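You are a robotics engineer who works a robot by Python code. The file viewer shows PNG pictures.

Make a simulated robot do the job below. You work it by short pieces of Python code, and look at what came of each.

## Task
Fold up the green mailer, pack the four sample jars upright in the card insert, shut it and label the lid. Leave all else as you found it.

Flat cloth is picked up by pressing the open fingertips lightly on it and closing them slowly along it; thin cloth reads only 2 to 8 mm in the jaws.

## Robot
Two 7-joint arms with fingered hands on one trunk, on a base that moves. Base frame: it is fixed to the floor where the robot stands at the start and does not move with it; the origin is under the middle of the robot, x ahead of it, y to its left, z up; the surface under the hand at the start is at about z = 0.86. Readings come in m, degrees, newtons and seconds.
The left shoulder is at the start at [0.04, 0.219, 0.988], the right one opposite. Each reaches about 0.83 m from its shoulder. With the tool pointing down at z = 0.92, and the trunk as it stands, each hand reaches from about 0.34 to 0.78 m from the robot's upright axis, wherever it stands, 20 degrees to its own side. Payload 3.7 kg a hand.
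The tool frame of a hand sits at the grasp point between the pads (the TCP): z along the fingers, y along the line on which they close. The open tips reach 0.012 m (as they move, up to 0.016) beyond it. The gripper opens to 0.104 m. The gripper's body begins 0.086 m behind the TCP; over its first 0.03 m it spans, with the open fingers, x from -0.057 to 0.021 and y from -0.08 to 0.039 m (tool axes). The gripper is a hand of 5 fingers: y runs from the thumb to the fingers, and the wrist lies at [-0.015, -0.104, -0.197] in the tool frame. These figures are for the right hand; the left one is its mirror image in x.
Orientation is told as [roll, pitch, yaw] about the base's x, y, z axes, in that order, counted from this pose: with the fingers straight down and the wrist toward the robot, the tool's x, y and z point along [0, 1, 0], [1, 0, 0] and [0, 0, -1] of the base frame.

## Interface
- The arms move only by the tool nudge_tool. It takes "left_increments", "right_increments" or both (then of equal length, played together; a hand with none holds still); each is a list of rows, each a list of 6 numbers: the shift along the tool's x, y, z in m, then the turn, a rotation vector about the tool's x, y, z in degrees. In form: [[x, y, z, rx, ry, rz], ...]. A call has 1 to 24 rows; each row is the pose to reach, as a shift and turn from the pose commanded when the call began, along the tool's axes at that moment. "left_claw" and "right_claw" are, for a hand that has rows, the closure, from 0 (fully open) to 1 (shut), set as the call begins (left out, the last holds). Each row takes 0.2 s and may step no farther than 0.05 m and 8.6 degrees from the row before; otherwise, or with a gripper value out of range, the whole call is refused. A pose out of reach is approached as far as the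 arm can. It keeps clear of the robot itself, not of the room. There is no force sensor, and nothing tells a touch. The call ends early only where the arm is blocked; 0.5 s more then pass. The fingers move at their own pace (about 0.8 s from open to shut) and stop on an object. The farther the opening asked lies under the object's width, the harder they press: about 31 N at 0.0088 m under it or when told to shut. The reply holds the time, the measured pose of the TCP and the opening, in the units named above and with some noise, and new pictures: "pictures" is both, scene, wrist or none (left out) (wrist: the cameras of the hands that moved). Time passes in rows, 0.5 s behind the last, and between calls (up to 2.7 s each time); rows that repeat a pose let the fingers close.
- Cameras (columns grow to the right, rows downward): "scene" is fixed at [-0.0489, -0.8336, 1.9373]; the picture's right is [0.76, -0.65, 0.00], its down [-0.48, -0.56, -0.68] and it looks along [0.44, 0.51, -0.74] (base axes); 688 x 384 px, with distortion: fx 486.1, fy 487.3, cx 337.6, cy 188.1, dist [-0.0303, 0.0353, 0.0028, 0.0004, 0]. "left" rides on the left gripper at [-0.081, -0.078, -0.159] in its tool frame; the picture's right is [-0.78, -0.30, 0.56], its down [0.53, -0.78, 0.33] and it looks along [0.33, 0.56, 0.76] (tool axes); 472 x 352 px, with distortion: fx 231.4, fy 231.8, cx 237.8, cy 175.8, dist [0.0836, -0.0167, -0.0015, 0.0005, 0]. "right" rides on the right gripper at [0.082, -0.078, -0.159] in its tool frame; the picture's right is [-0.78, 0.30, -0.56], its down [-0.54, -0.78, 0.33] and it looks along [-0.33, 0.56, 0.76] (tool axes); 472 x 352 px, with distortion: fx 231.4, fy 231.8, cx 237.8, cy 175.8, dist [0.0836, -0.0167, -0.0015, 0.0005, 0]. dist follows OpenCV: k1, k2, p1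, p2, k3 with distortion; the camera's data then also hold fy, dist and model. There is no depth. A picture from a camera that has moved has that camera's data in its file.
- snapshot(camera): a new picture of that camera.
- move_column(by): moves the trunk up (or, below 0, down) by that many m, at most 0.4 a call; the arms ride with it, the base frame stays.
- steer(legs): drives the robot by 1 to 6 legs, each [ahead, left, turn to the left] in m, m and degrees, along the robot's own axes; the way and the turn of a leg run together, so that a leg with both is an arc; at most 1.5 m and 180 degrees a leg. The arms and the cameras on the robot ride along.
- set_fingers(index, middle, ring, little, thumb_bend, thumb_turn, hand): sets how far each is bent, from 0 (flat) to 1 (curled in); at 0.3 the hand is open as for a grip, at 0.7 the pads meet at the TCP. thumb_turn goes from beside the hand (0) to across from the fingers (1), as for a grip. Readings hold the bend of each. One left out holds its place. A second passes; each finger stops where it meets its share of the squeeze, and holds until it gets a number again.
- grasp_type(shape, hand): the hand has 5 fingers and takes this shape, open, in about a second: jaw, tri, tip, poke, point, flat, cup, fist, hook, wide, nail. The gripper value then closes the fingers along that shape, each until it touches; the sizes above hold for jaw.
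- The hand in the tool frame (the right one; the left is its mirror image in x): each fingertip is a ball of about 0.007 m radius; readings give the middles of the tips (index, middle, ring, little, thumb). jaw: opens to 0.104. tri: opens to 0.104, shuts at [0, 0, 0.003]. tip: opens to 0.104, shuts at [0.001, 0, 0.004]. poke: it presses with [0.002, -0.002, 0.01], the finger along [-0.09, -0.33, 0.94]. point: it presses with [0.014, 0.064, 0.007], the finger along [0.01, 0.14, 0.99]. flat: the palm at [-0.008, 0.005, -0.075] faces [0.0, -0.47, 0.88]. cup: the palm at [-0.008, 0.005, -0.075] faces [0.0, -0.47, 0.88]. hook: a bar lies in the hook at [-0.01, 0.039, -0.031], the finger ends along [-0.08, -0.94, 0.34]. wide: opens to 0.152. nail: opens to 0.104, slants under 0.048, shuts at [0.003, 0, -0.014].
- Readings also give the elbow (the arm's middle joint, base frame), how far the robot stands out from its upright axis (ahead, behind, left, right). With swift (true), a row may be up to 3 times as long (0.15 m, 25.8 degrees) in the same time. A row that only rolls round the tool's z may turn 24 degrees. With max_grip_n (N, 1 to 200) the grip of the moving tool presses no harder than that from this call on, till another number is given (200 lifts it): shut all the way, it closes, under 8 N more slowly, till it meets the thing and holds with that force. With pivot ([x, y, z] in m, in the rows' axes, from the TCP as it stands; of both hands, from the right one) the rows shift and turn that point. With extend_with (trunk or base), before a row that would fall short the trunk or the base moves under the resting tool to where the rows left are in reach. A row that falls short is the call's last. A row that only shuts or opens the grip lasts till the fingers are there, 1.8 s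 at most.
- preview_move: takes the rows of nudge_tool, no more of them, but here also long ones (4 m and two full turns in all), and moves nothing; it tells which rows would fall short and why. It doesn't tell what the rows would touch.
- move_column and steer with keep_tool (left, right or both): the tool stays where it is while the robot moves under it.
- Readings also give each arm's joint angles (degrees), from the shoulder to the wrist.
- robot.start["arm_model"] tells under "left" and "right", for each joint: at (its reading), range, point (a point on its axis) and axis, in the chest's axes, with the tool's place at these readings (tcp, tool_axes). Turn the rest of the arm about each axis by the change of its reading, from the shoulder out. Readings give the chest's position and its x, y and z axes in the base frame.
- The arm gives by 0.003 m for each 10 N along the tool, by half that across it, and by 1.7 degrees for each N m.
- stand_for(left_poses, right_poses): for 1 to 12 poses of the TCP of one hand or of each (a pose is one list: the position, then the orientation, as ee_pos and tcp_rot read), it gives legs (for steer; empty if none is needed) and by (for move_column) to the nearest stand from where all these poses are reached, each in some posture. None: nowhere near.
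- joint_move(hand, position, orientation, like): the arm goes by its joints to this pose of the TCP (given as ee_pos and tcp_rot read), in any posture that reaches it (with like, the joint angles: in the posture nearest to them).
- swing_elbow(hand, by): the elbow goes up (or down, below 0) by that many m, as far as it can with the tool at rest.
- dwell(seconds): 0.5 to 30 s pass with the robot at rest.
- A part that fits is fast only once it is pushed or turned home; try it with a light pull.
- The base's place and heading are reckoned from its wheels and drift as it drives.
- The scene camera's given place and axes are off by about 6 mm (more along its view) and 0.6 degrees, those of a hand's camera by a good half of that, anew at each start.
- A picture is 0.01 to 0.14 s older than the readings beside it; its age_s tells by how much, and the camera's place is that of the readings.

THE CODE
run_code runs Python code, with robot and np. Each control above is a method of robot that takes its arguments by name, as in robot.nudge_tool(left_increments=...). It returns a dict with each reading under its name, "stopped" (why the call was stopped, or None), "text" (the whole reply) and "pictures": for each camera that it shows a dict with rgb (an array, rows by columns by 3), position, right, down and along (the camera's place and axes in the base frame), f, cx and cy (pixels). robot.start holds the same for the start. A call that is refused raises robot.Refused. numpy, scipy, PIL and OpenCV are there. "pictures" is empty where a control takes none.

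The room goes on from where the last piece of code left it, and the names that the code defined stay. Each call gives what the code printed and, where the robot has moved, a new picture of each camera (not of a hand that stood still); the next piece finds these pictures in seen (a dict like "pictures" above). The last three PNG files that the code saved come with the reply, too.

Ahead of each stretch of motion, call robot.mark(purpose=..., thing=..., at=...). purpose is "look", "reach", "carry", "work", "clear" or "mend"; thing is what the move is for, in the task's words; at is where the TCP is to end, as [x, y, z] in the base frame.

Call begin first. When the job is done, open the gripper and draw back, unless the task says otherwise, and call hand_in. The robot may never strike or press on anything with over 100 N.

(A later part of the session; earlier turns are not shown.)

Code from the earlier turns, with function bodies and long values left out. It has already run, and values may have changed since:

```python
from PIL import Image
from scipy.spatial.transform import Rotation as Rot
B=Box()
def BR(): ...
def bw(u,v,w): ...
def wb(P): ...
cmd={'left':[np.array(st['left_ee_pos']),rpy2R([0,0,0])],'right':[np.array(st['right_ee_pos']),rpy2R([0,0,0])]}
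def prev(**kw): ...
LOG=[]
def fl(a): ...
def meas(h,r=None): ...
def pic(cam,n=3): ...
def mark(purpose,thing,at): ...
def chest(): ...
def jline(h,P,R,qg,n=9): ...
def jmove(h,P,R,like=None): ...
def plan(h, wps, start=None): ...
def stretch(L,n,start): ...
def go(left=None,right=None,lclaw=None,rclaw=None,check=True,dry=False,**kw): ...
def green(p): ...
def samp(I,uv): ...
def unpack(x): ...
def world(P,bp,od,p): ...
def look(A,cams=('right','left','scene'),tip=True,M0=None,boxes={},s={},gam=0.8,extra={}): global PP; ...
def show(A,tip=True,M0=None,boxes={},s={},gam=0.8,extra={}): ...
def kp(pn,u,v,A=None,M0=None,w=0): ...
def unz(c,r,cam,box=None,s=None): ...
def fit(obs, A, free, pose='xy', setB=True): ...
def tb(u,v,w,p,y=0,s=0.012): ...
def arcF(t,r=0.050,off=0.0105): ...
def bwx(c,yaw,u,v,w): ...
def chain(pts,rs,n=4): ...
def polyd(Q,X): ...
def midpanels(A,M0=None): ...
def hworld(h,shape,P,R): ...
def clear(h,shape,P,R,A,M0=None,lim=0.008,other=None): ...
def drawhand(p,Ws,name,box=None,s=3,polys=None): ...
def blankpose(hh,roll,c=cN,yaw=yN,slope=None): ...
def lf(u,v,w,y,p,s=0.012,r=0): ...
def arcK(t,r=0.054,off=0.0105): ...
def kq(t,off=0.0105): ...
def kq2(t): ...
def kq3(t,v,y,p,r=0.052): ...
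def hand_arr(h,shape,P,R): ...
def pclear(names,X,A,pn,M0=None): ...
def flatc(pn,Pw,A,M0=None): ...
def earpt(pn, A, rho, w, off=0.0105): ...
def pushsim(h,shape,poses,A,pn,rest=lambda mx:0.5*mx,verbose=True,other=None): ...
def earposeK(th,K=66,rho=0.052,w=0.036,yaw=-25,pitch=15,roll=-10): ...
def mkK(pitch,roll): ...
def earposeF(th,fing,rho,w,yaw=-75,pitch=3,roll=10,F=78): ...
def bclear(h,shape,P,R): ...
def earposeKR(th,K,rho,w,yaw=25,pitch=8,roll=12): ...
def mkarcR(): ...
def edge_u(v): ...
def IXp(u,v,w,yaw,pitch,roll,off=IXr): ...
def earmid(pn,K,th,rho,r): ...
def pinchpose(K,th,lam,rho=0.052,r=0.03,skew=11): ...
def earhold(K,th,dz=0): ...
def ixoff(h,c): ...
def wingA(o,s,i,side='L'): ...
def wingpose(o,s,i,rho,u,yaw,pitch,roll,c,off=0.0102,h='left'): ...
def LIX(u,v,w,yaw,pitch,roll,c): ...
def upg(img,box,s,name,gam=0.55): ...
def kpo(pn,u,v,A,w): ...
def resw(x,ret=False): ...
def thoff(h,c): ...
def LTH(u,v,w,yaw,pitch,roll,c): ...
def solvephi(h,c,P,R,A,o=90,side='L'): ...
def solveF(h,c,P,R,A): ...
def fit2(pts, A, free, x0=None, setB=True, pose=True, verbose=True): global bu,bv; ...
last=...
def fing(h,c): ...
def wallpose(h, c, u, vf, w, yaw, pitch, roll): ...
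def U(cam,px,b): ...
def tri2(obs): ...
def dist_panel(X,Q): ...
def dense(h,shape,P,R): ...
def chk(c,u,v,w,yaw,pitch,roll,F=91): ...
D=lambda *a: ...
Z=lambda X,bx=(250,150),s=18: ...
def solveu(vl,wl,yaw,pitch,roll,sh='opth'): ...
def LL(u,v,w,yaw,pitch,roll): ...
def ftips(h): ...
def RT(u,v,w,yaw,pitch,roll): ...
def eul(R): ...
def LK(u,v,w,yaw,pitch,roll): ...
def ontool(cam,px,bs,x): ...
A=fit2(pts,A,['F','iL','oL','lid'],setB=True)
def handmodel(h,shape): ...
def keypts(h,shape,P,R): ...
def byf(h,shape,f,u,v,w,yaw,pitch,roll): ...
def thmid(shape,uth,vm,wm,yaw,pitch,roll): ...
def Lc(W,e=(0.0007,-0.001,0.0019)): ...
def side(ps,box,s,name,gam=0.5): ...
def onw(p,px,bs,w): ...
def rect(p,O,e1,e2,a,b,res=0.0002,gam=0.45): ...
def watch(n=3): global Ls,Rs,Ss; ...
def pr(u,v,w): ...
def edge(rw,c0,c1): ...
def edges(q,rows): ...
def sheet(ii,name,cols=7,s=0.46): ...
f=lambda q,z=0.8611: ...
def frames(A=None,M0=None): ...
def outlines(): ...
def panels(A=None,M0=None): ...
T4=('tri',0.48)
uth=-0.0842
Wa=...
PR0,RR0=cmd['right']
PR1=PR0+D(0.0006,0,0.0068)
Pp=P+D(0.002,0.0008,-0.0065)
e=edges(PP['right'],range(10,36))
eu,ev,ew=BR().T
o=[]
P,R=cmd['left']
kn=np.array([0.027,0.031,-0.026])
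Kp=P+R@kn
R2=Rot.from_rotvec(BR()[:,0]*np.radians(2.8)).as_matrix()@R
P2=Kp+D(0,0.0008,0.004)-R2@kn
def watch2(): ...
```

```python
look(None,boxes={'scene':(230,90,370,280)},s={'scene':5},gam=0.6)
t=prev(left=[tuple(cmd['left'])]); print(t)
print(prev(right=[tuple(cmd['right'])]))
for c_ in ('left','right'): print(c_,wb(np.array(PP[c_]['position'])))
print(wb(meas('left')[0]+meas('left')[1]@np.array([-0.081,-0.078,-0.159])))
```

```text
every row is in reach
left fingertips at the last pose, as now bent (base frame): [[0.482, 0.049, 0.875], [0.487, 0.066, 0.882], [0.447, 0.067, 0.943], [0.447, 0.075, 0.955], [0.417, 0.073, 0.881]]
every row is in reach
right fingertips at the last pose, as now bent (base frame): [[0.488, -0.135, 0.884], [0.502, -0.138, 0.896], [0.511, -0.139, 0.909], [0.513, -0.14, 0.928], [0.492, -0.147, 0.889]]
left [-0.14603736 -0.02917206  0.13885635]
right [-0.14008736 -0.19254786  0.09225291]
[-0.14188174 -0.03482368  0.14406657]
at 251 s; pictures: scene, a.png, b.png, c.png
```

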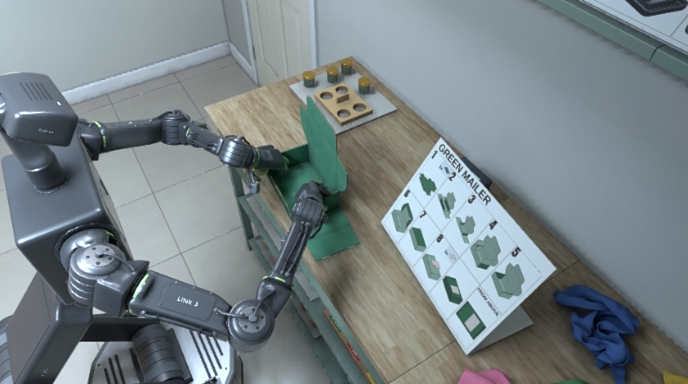

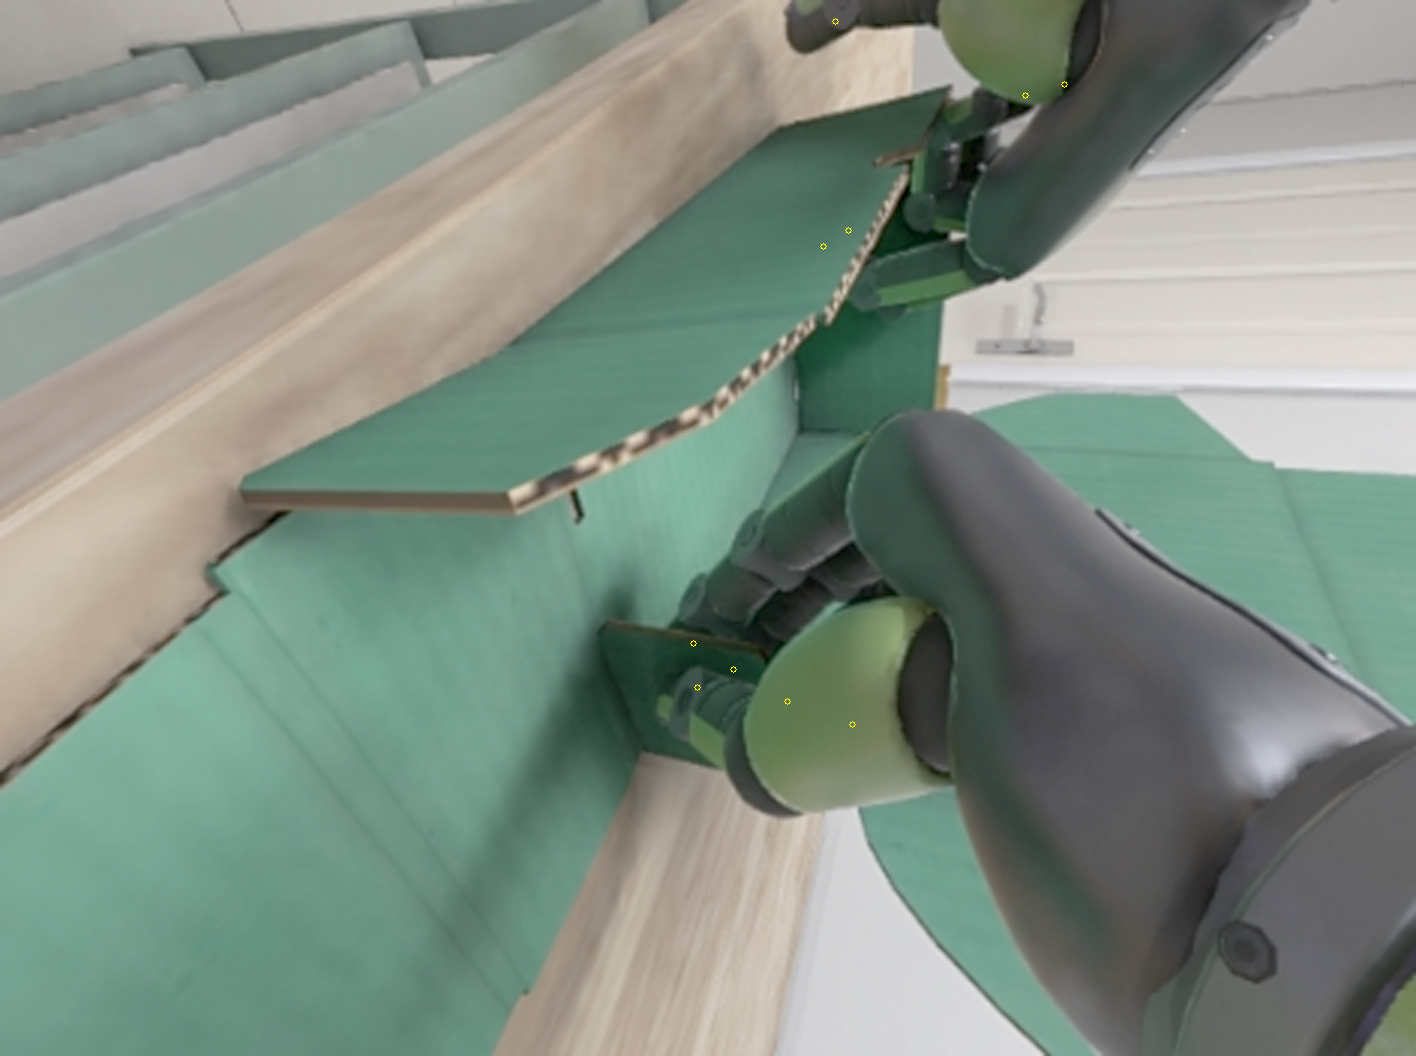

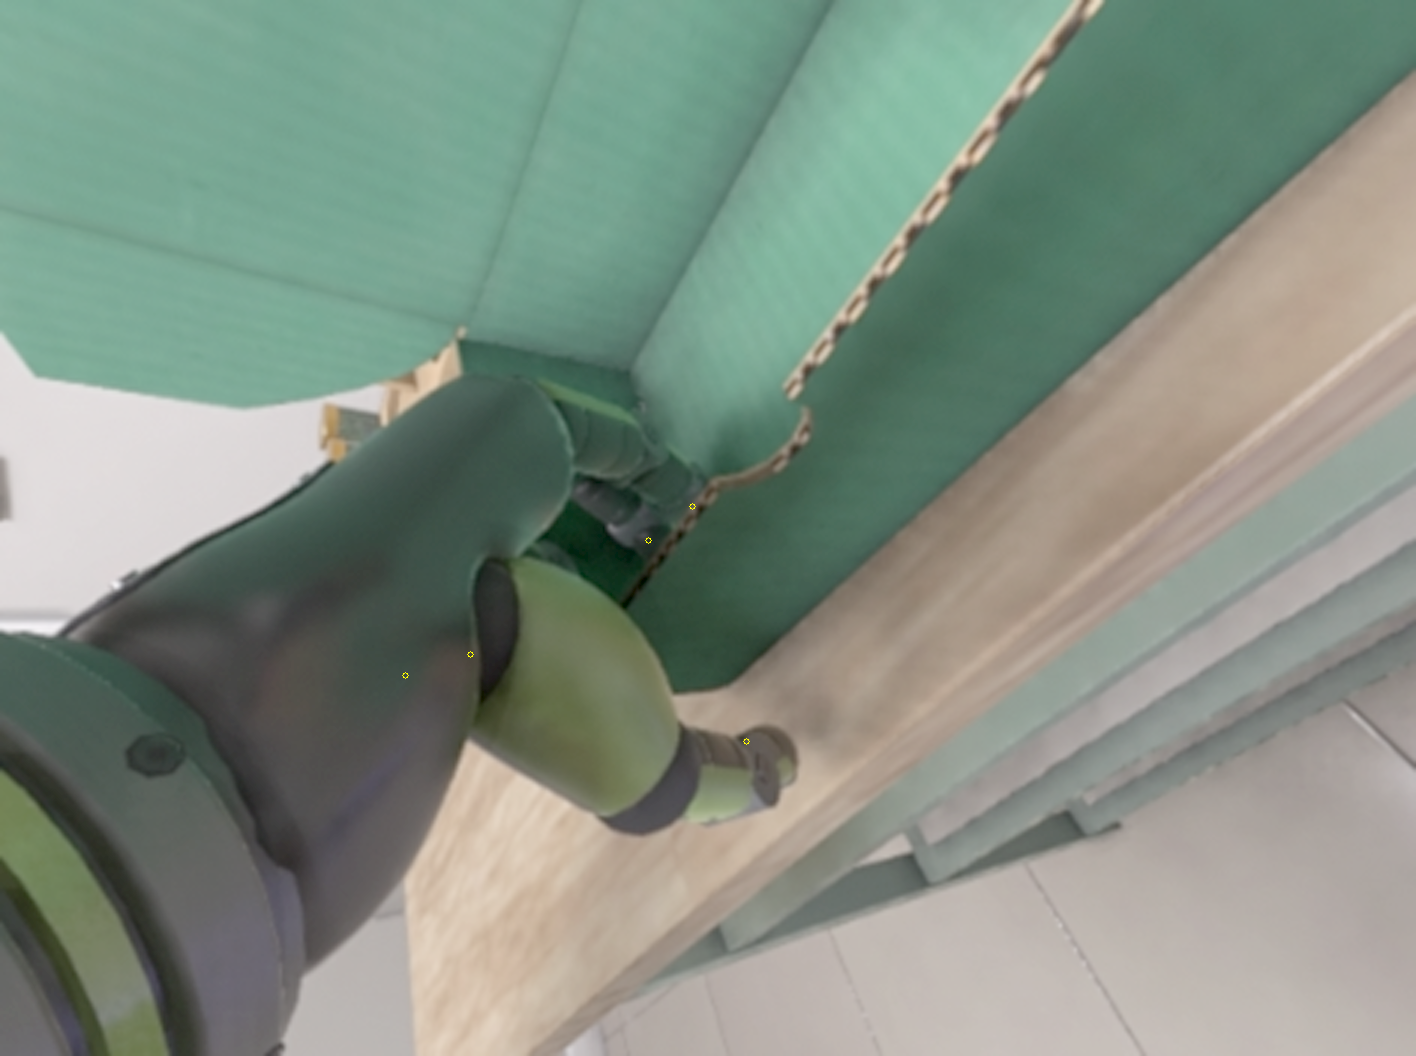

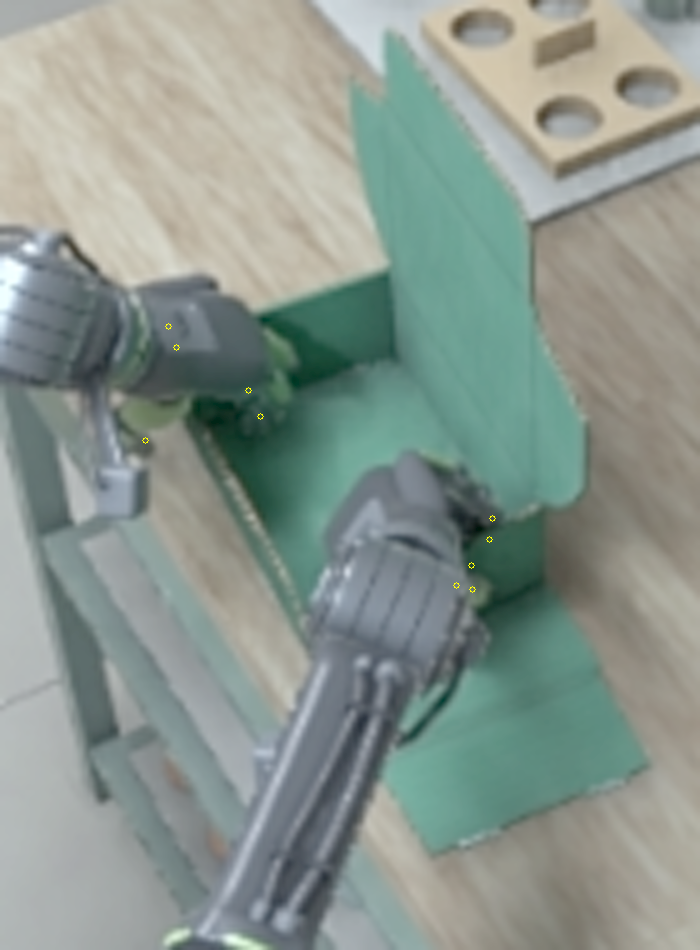

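```python
sb=((230,90),5)
pts=[('scene','iR',0.0652,-0.2483,0,(650,765),sb),('scene','iR',-0.0652,-0.2483,0,(435,857),sb),('scene','K',0.1395,-0.1046,0,(545,507),sb),
('right','oR',-0.0718,-0.1757,0,(212,570)),('right','oR',0.0718,-0.1757,0,(527,993)),('right','eFR',-0.0735,-0.1715,-0.0015,(243,495)),('right','eFR',-0.1218,-0.1715,-0.0015,(515,503)),('right','F',-0.0715,0.1046,-0.003,(778,128)),('right','F',-0.1383,0.1046,-0.003,(948,87)),
('left','F',-0.0715,0.1046,-0.003,(728,685)),('left','F',-0.1383,0.011,-0.0015,(712,487)),('left','F',-0.1383,-0.011,-0.0015,(792,390)),('left','K',0.1395,0.0965,0,(465,328))]
B.yaw-=10; B.c=B.c+np.array([0.015,0.012,0])
A=fit2(pts,A,['F','K','eFR'])
A.update(eKR=108)
q=pic('right',10); PP['right']=q
show(A,boxes={'scene':(230,90,370,280),'right':(240,20,340,160)},s={'scene':5,'right':8},gam=0.5)
upg(q['rgb'],(250,100,330,160),16,'c.png',0.5)
P,R=cmd['left']; print(keypts('left',T4,P,R),eul(R))
```

```text
d [ 0.8 -4.8] 2.06 {'F': np.float64(82.4), 'K': np.float64(94.0), 'eFR': np.float64(-5.4)} res [1.1 0.8 1.3 9.1 3.2 3.  5.6 0.9 1.9 4.9 5.4 1.3 3.3] B [ 0.5008 -0.0314  0.8611] -15.24
{'th': [-0.1092, 0.0806, 0.0183], 'ix': [-0.0411, 0.0746, 0.0126], 'mid': [-0.0412, 0.0903, 0.0192], 'rpip': [-0.0428, 0.092, 0.0623], 'rdip': [-0.0708, 0.0909, 0.0616]} [ 1.  -1.3 22.8]
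at 251 s; pictures: a.png, b.png, c.png
```

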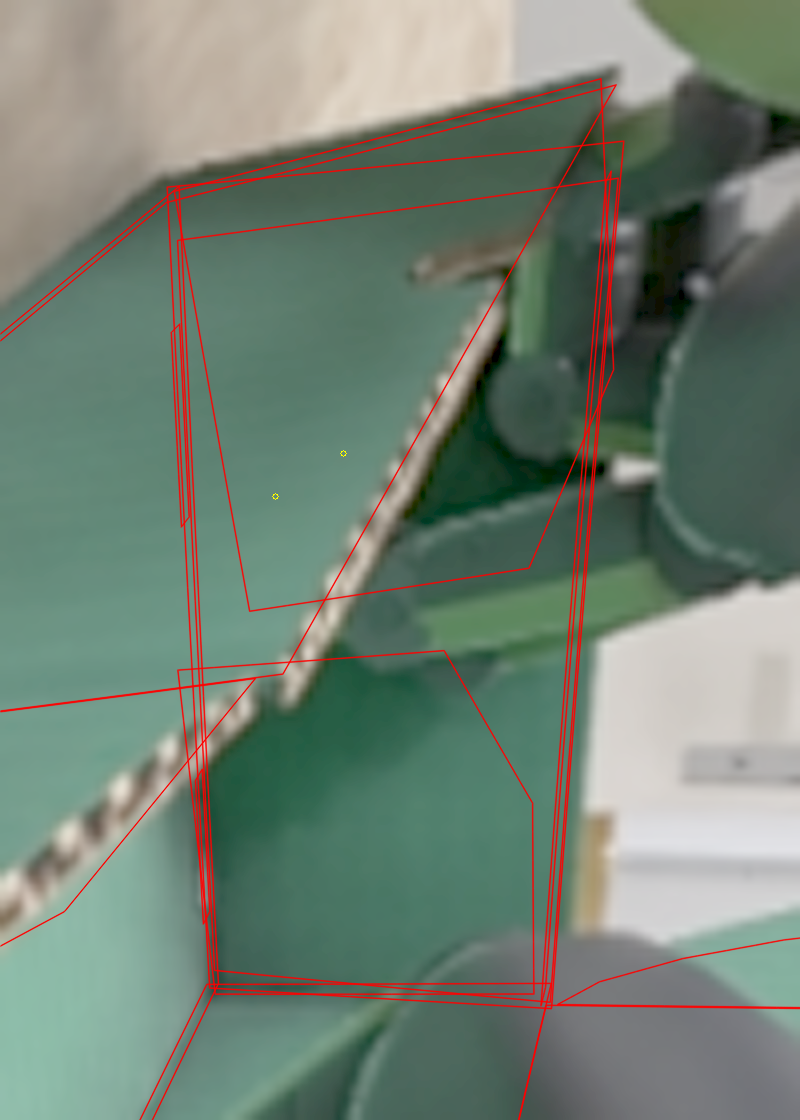

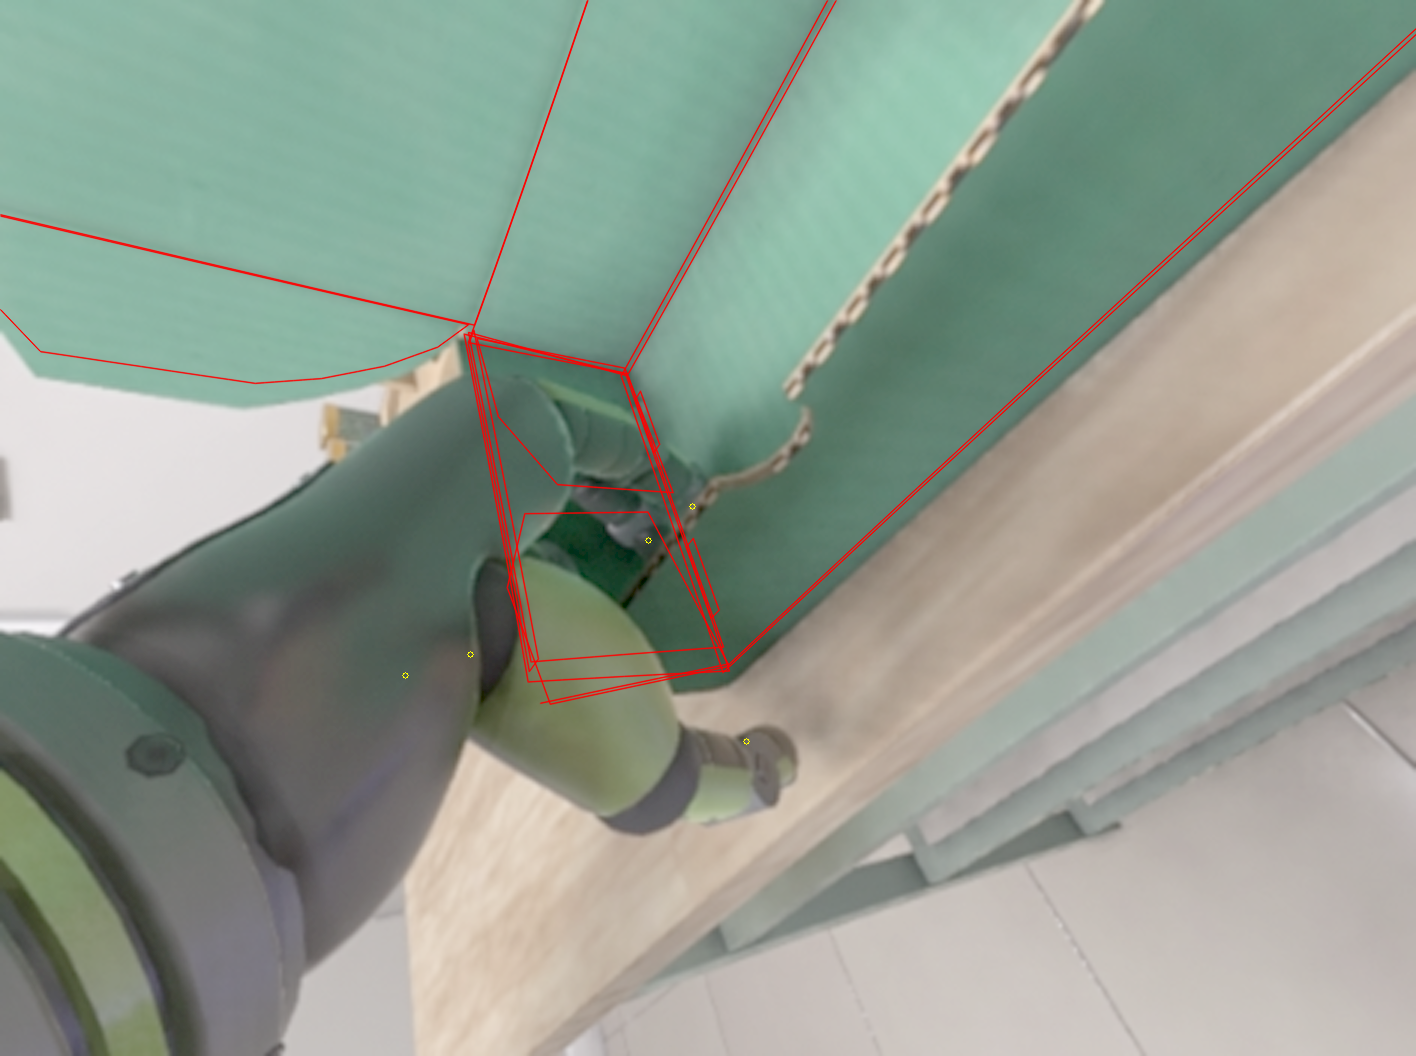

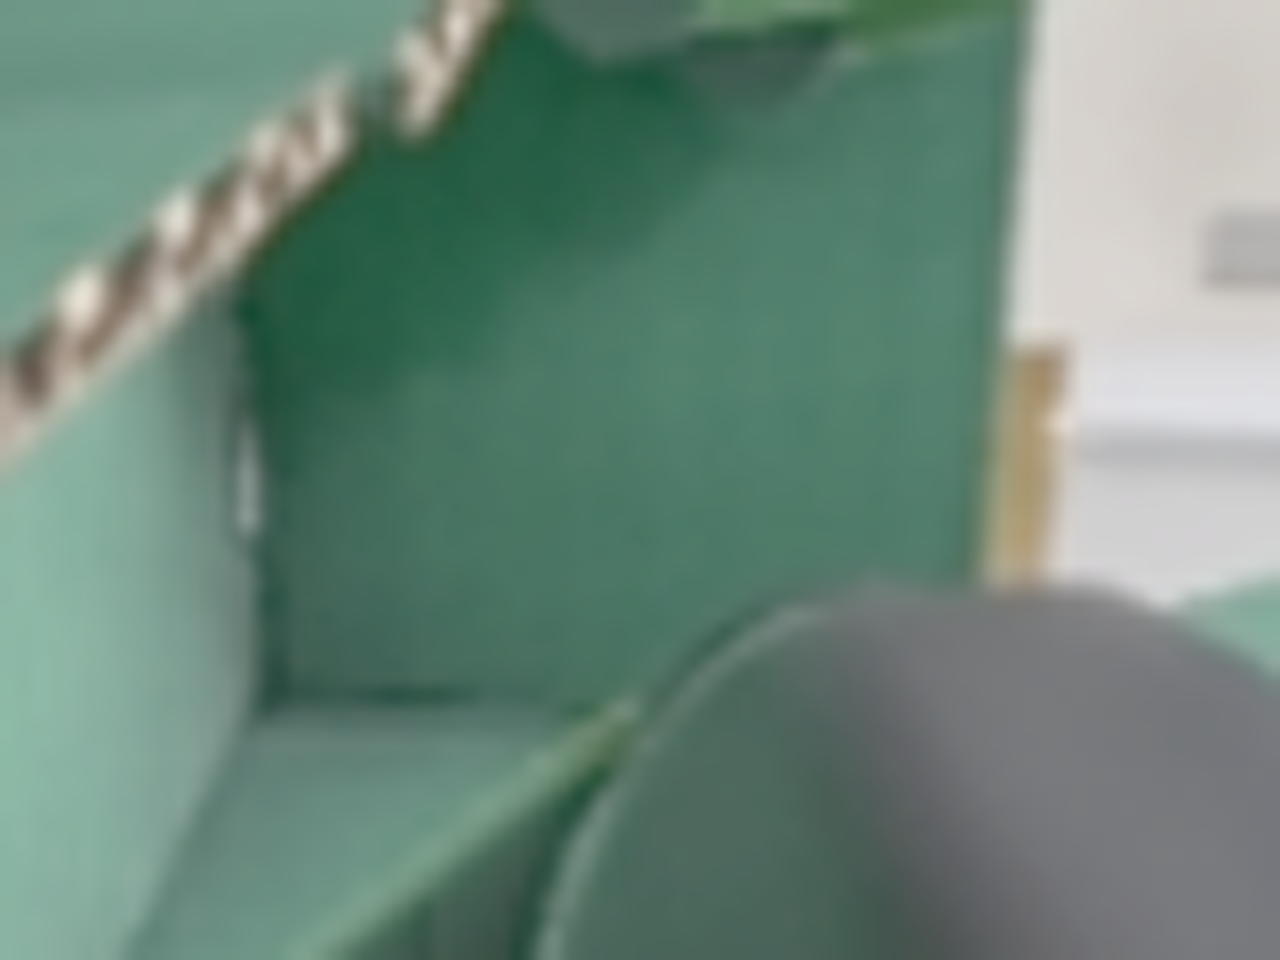

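```python
P,R=cmd['left']
Pq=P+D(0.006,-0.009,0.004)
mark('work','left inner wall of the mailer (check that the tabs hold)',Pq)
go(left=[(Pq,R,2)])
print(last['left_fingertips']); print(keypts('left',T4,*meas('left')))
look(A,boxes={'scene':(230,90,370,280),'right':(240,20,340,160)},s={'scene':5,'right':8},gam=0.5)
q2=pic('right',8)
side([q,q2],(250,60,330,160),9,'c.png',0.5)
```

```text
left tcp [0.4546 0.0535 0.8857] box [-0.0669  0.0698  0.0246] err mm [ 1.7 -1.2  0.3] deg [ 0.  -0.2 -0.1] gap 0.0534 bend [0.5, 0.49, 0.95, 0.96, 0.5, 1.0] q [  67   12  -69   95   24 -108   49]
[[-0.0092, 0.0344, 0.0038], [0.0093, 0.034, 0.0046], [0.0247, -0.0073, -0.0552], [0.0372, -0.0078, -0.0617], [-0.0003, -0.035, 0.0028]]
{'th': [-0.1015, 0.0704, 0.0225], 'ix': [-0.0333, 0.0644, 0.0171], 'mid': [-0.0335, 0.08, 0.0237], 'rpip': [-0.0352, 0.0817, 0.0667], 'rdip': [-0.0632, 0.0807, 0.066]}
at 253 s; pictures: scene, left, a.png, b.png, c.png
```

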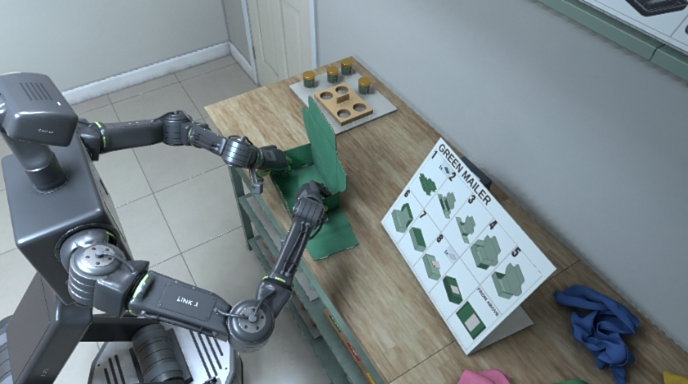

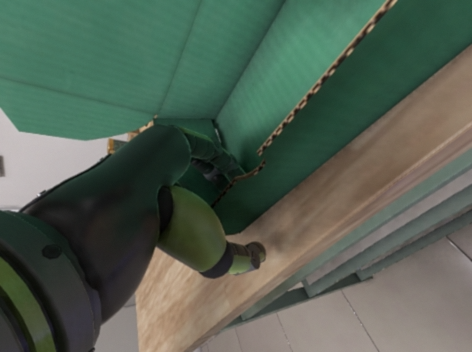

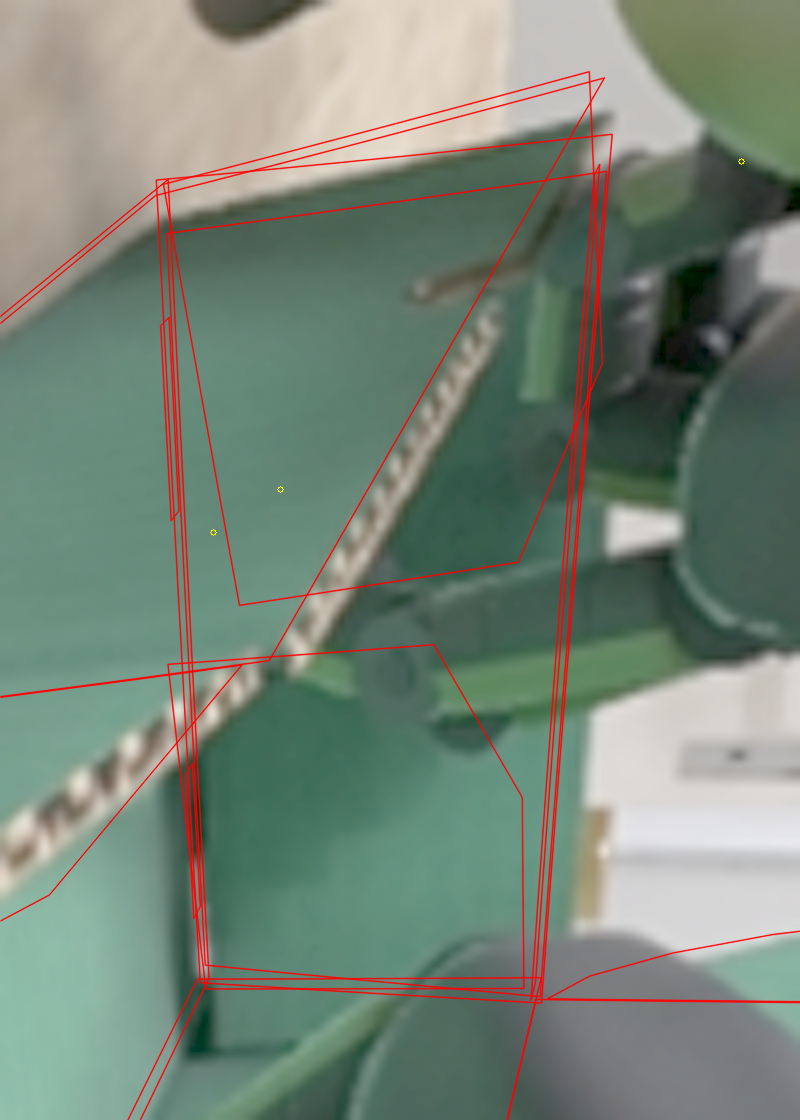

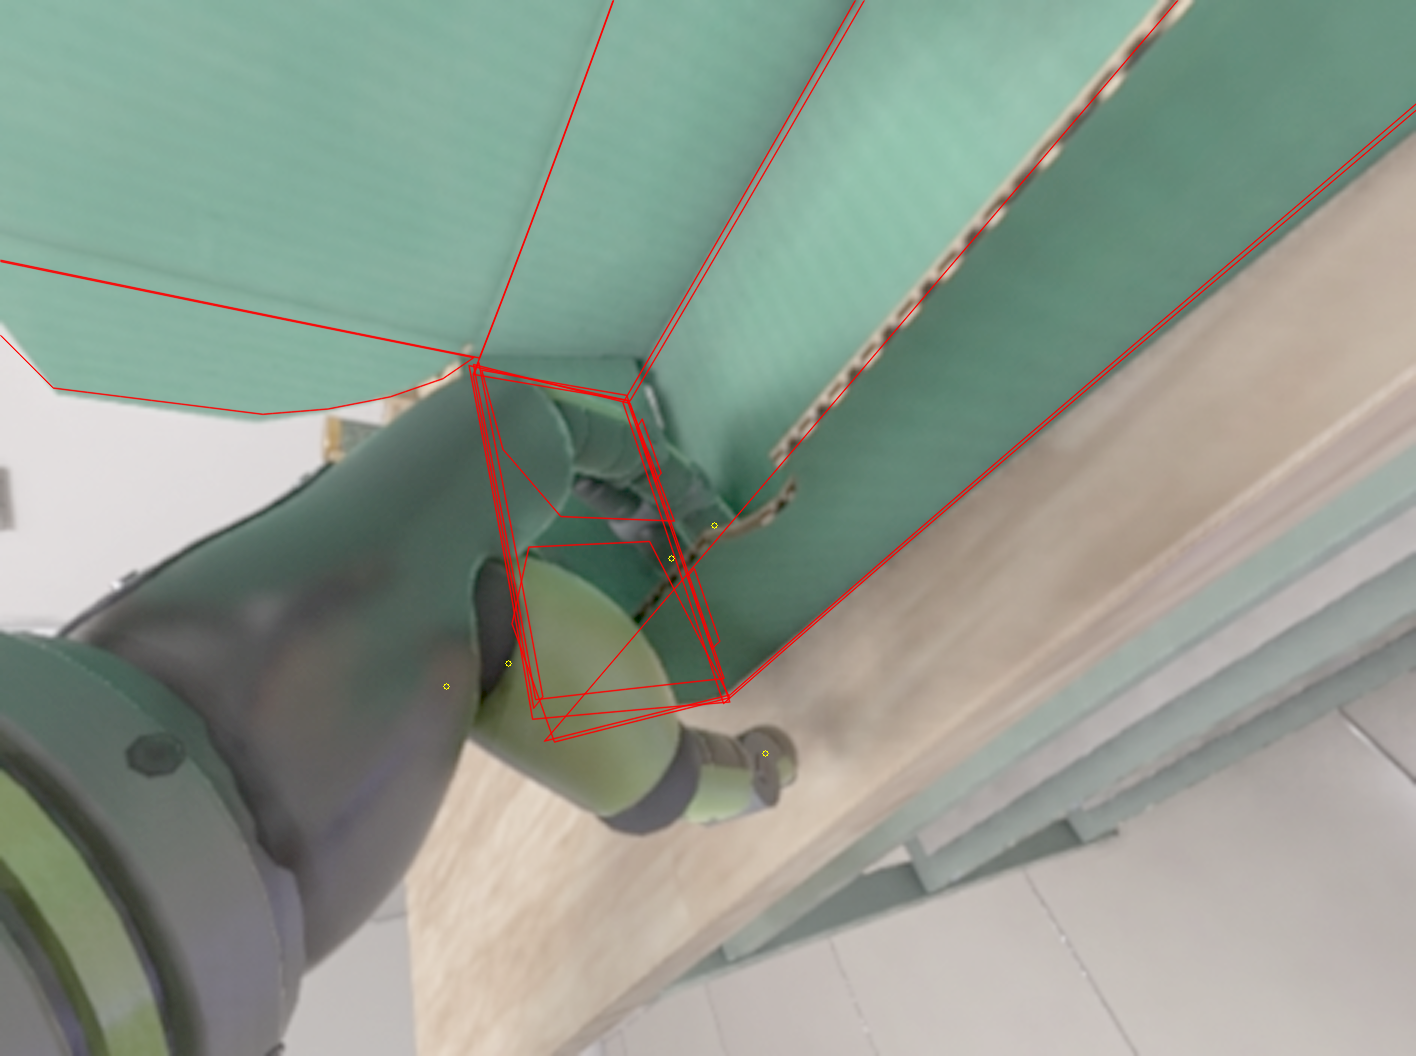

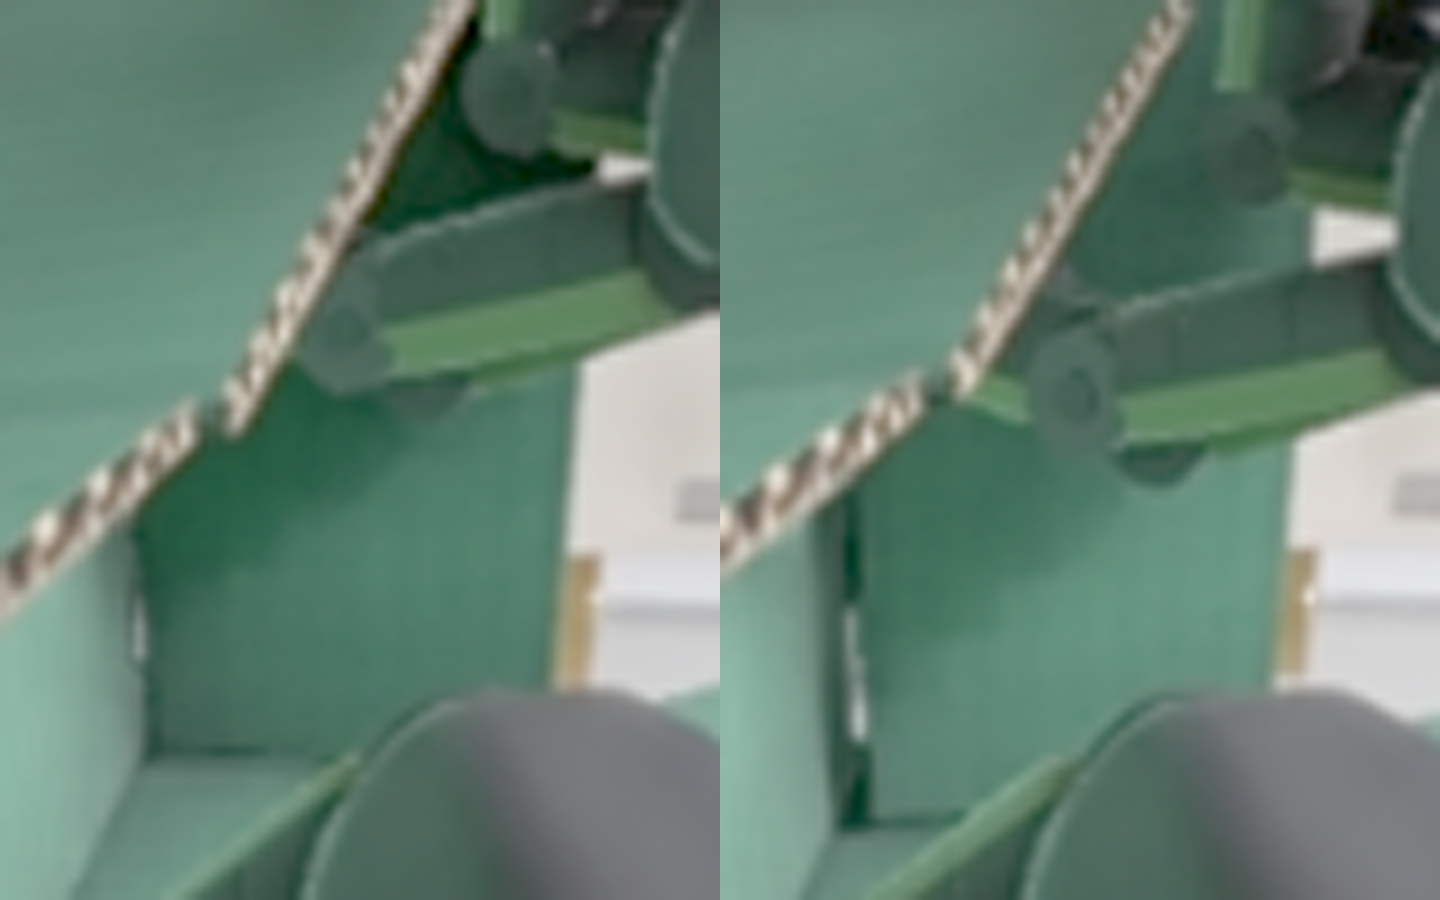

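```python
def flatview(i,x,y,res=0.0004,z=0.8611,gain=3):
    im=rect(LOG[i],np.array([0,0,z]),np.array([0,-1.,0]),np.array([1.,0,0]),(-y[1],-y[0]),x,res=res,gam=0.8)
    return im
for i,n in ((0,'a'),(3,'b'),(6,'c')):
    print(LOG[i]['position'])
    Image.fromarray(flatview(i,(0.33,0.85),(-0.35,0.25))).save(n+'.png')
```

```text
[ 0.4966 -0.0857  1.2099]
[ 0.3985 -0.0774  1.3398]
[0.2426 0.029  1.0732]
at 253 s; pictures: a.png, b.png, c.png
```

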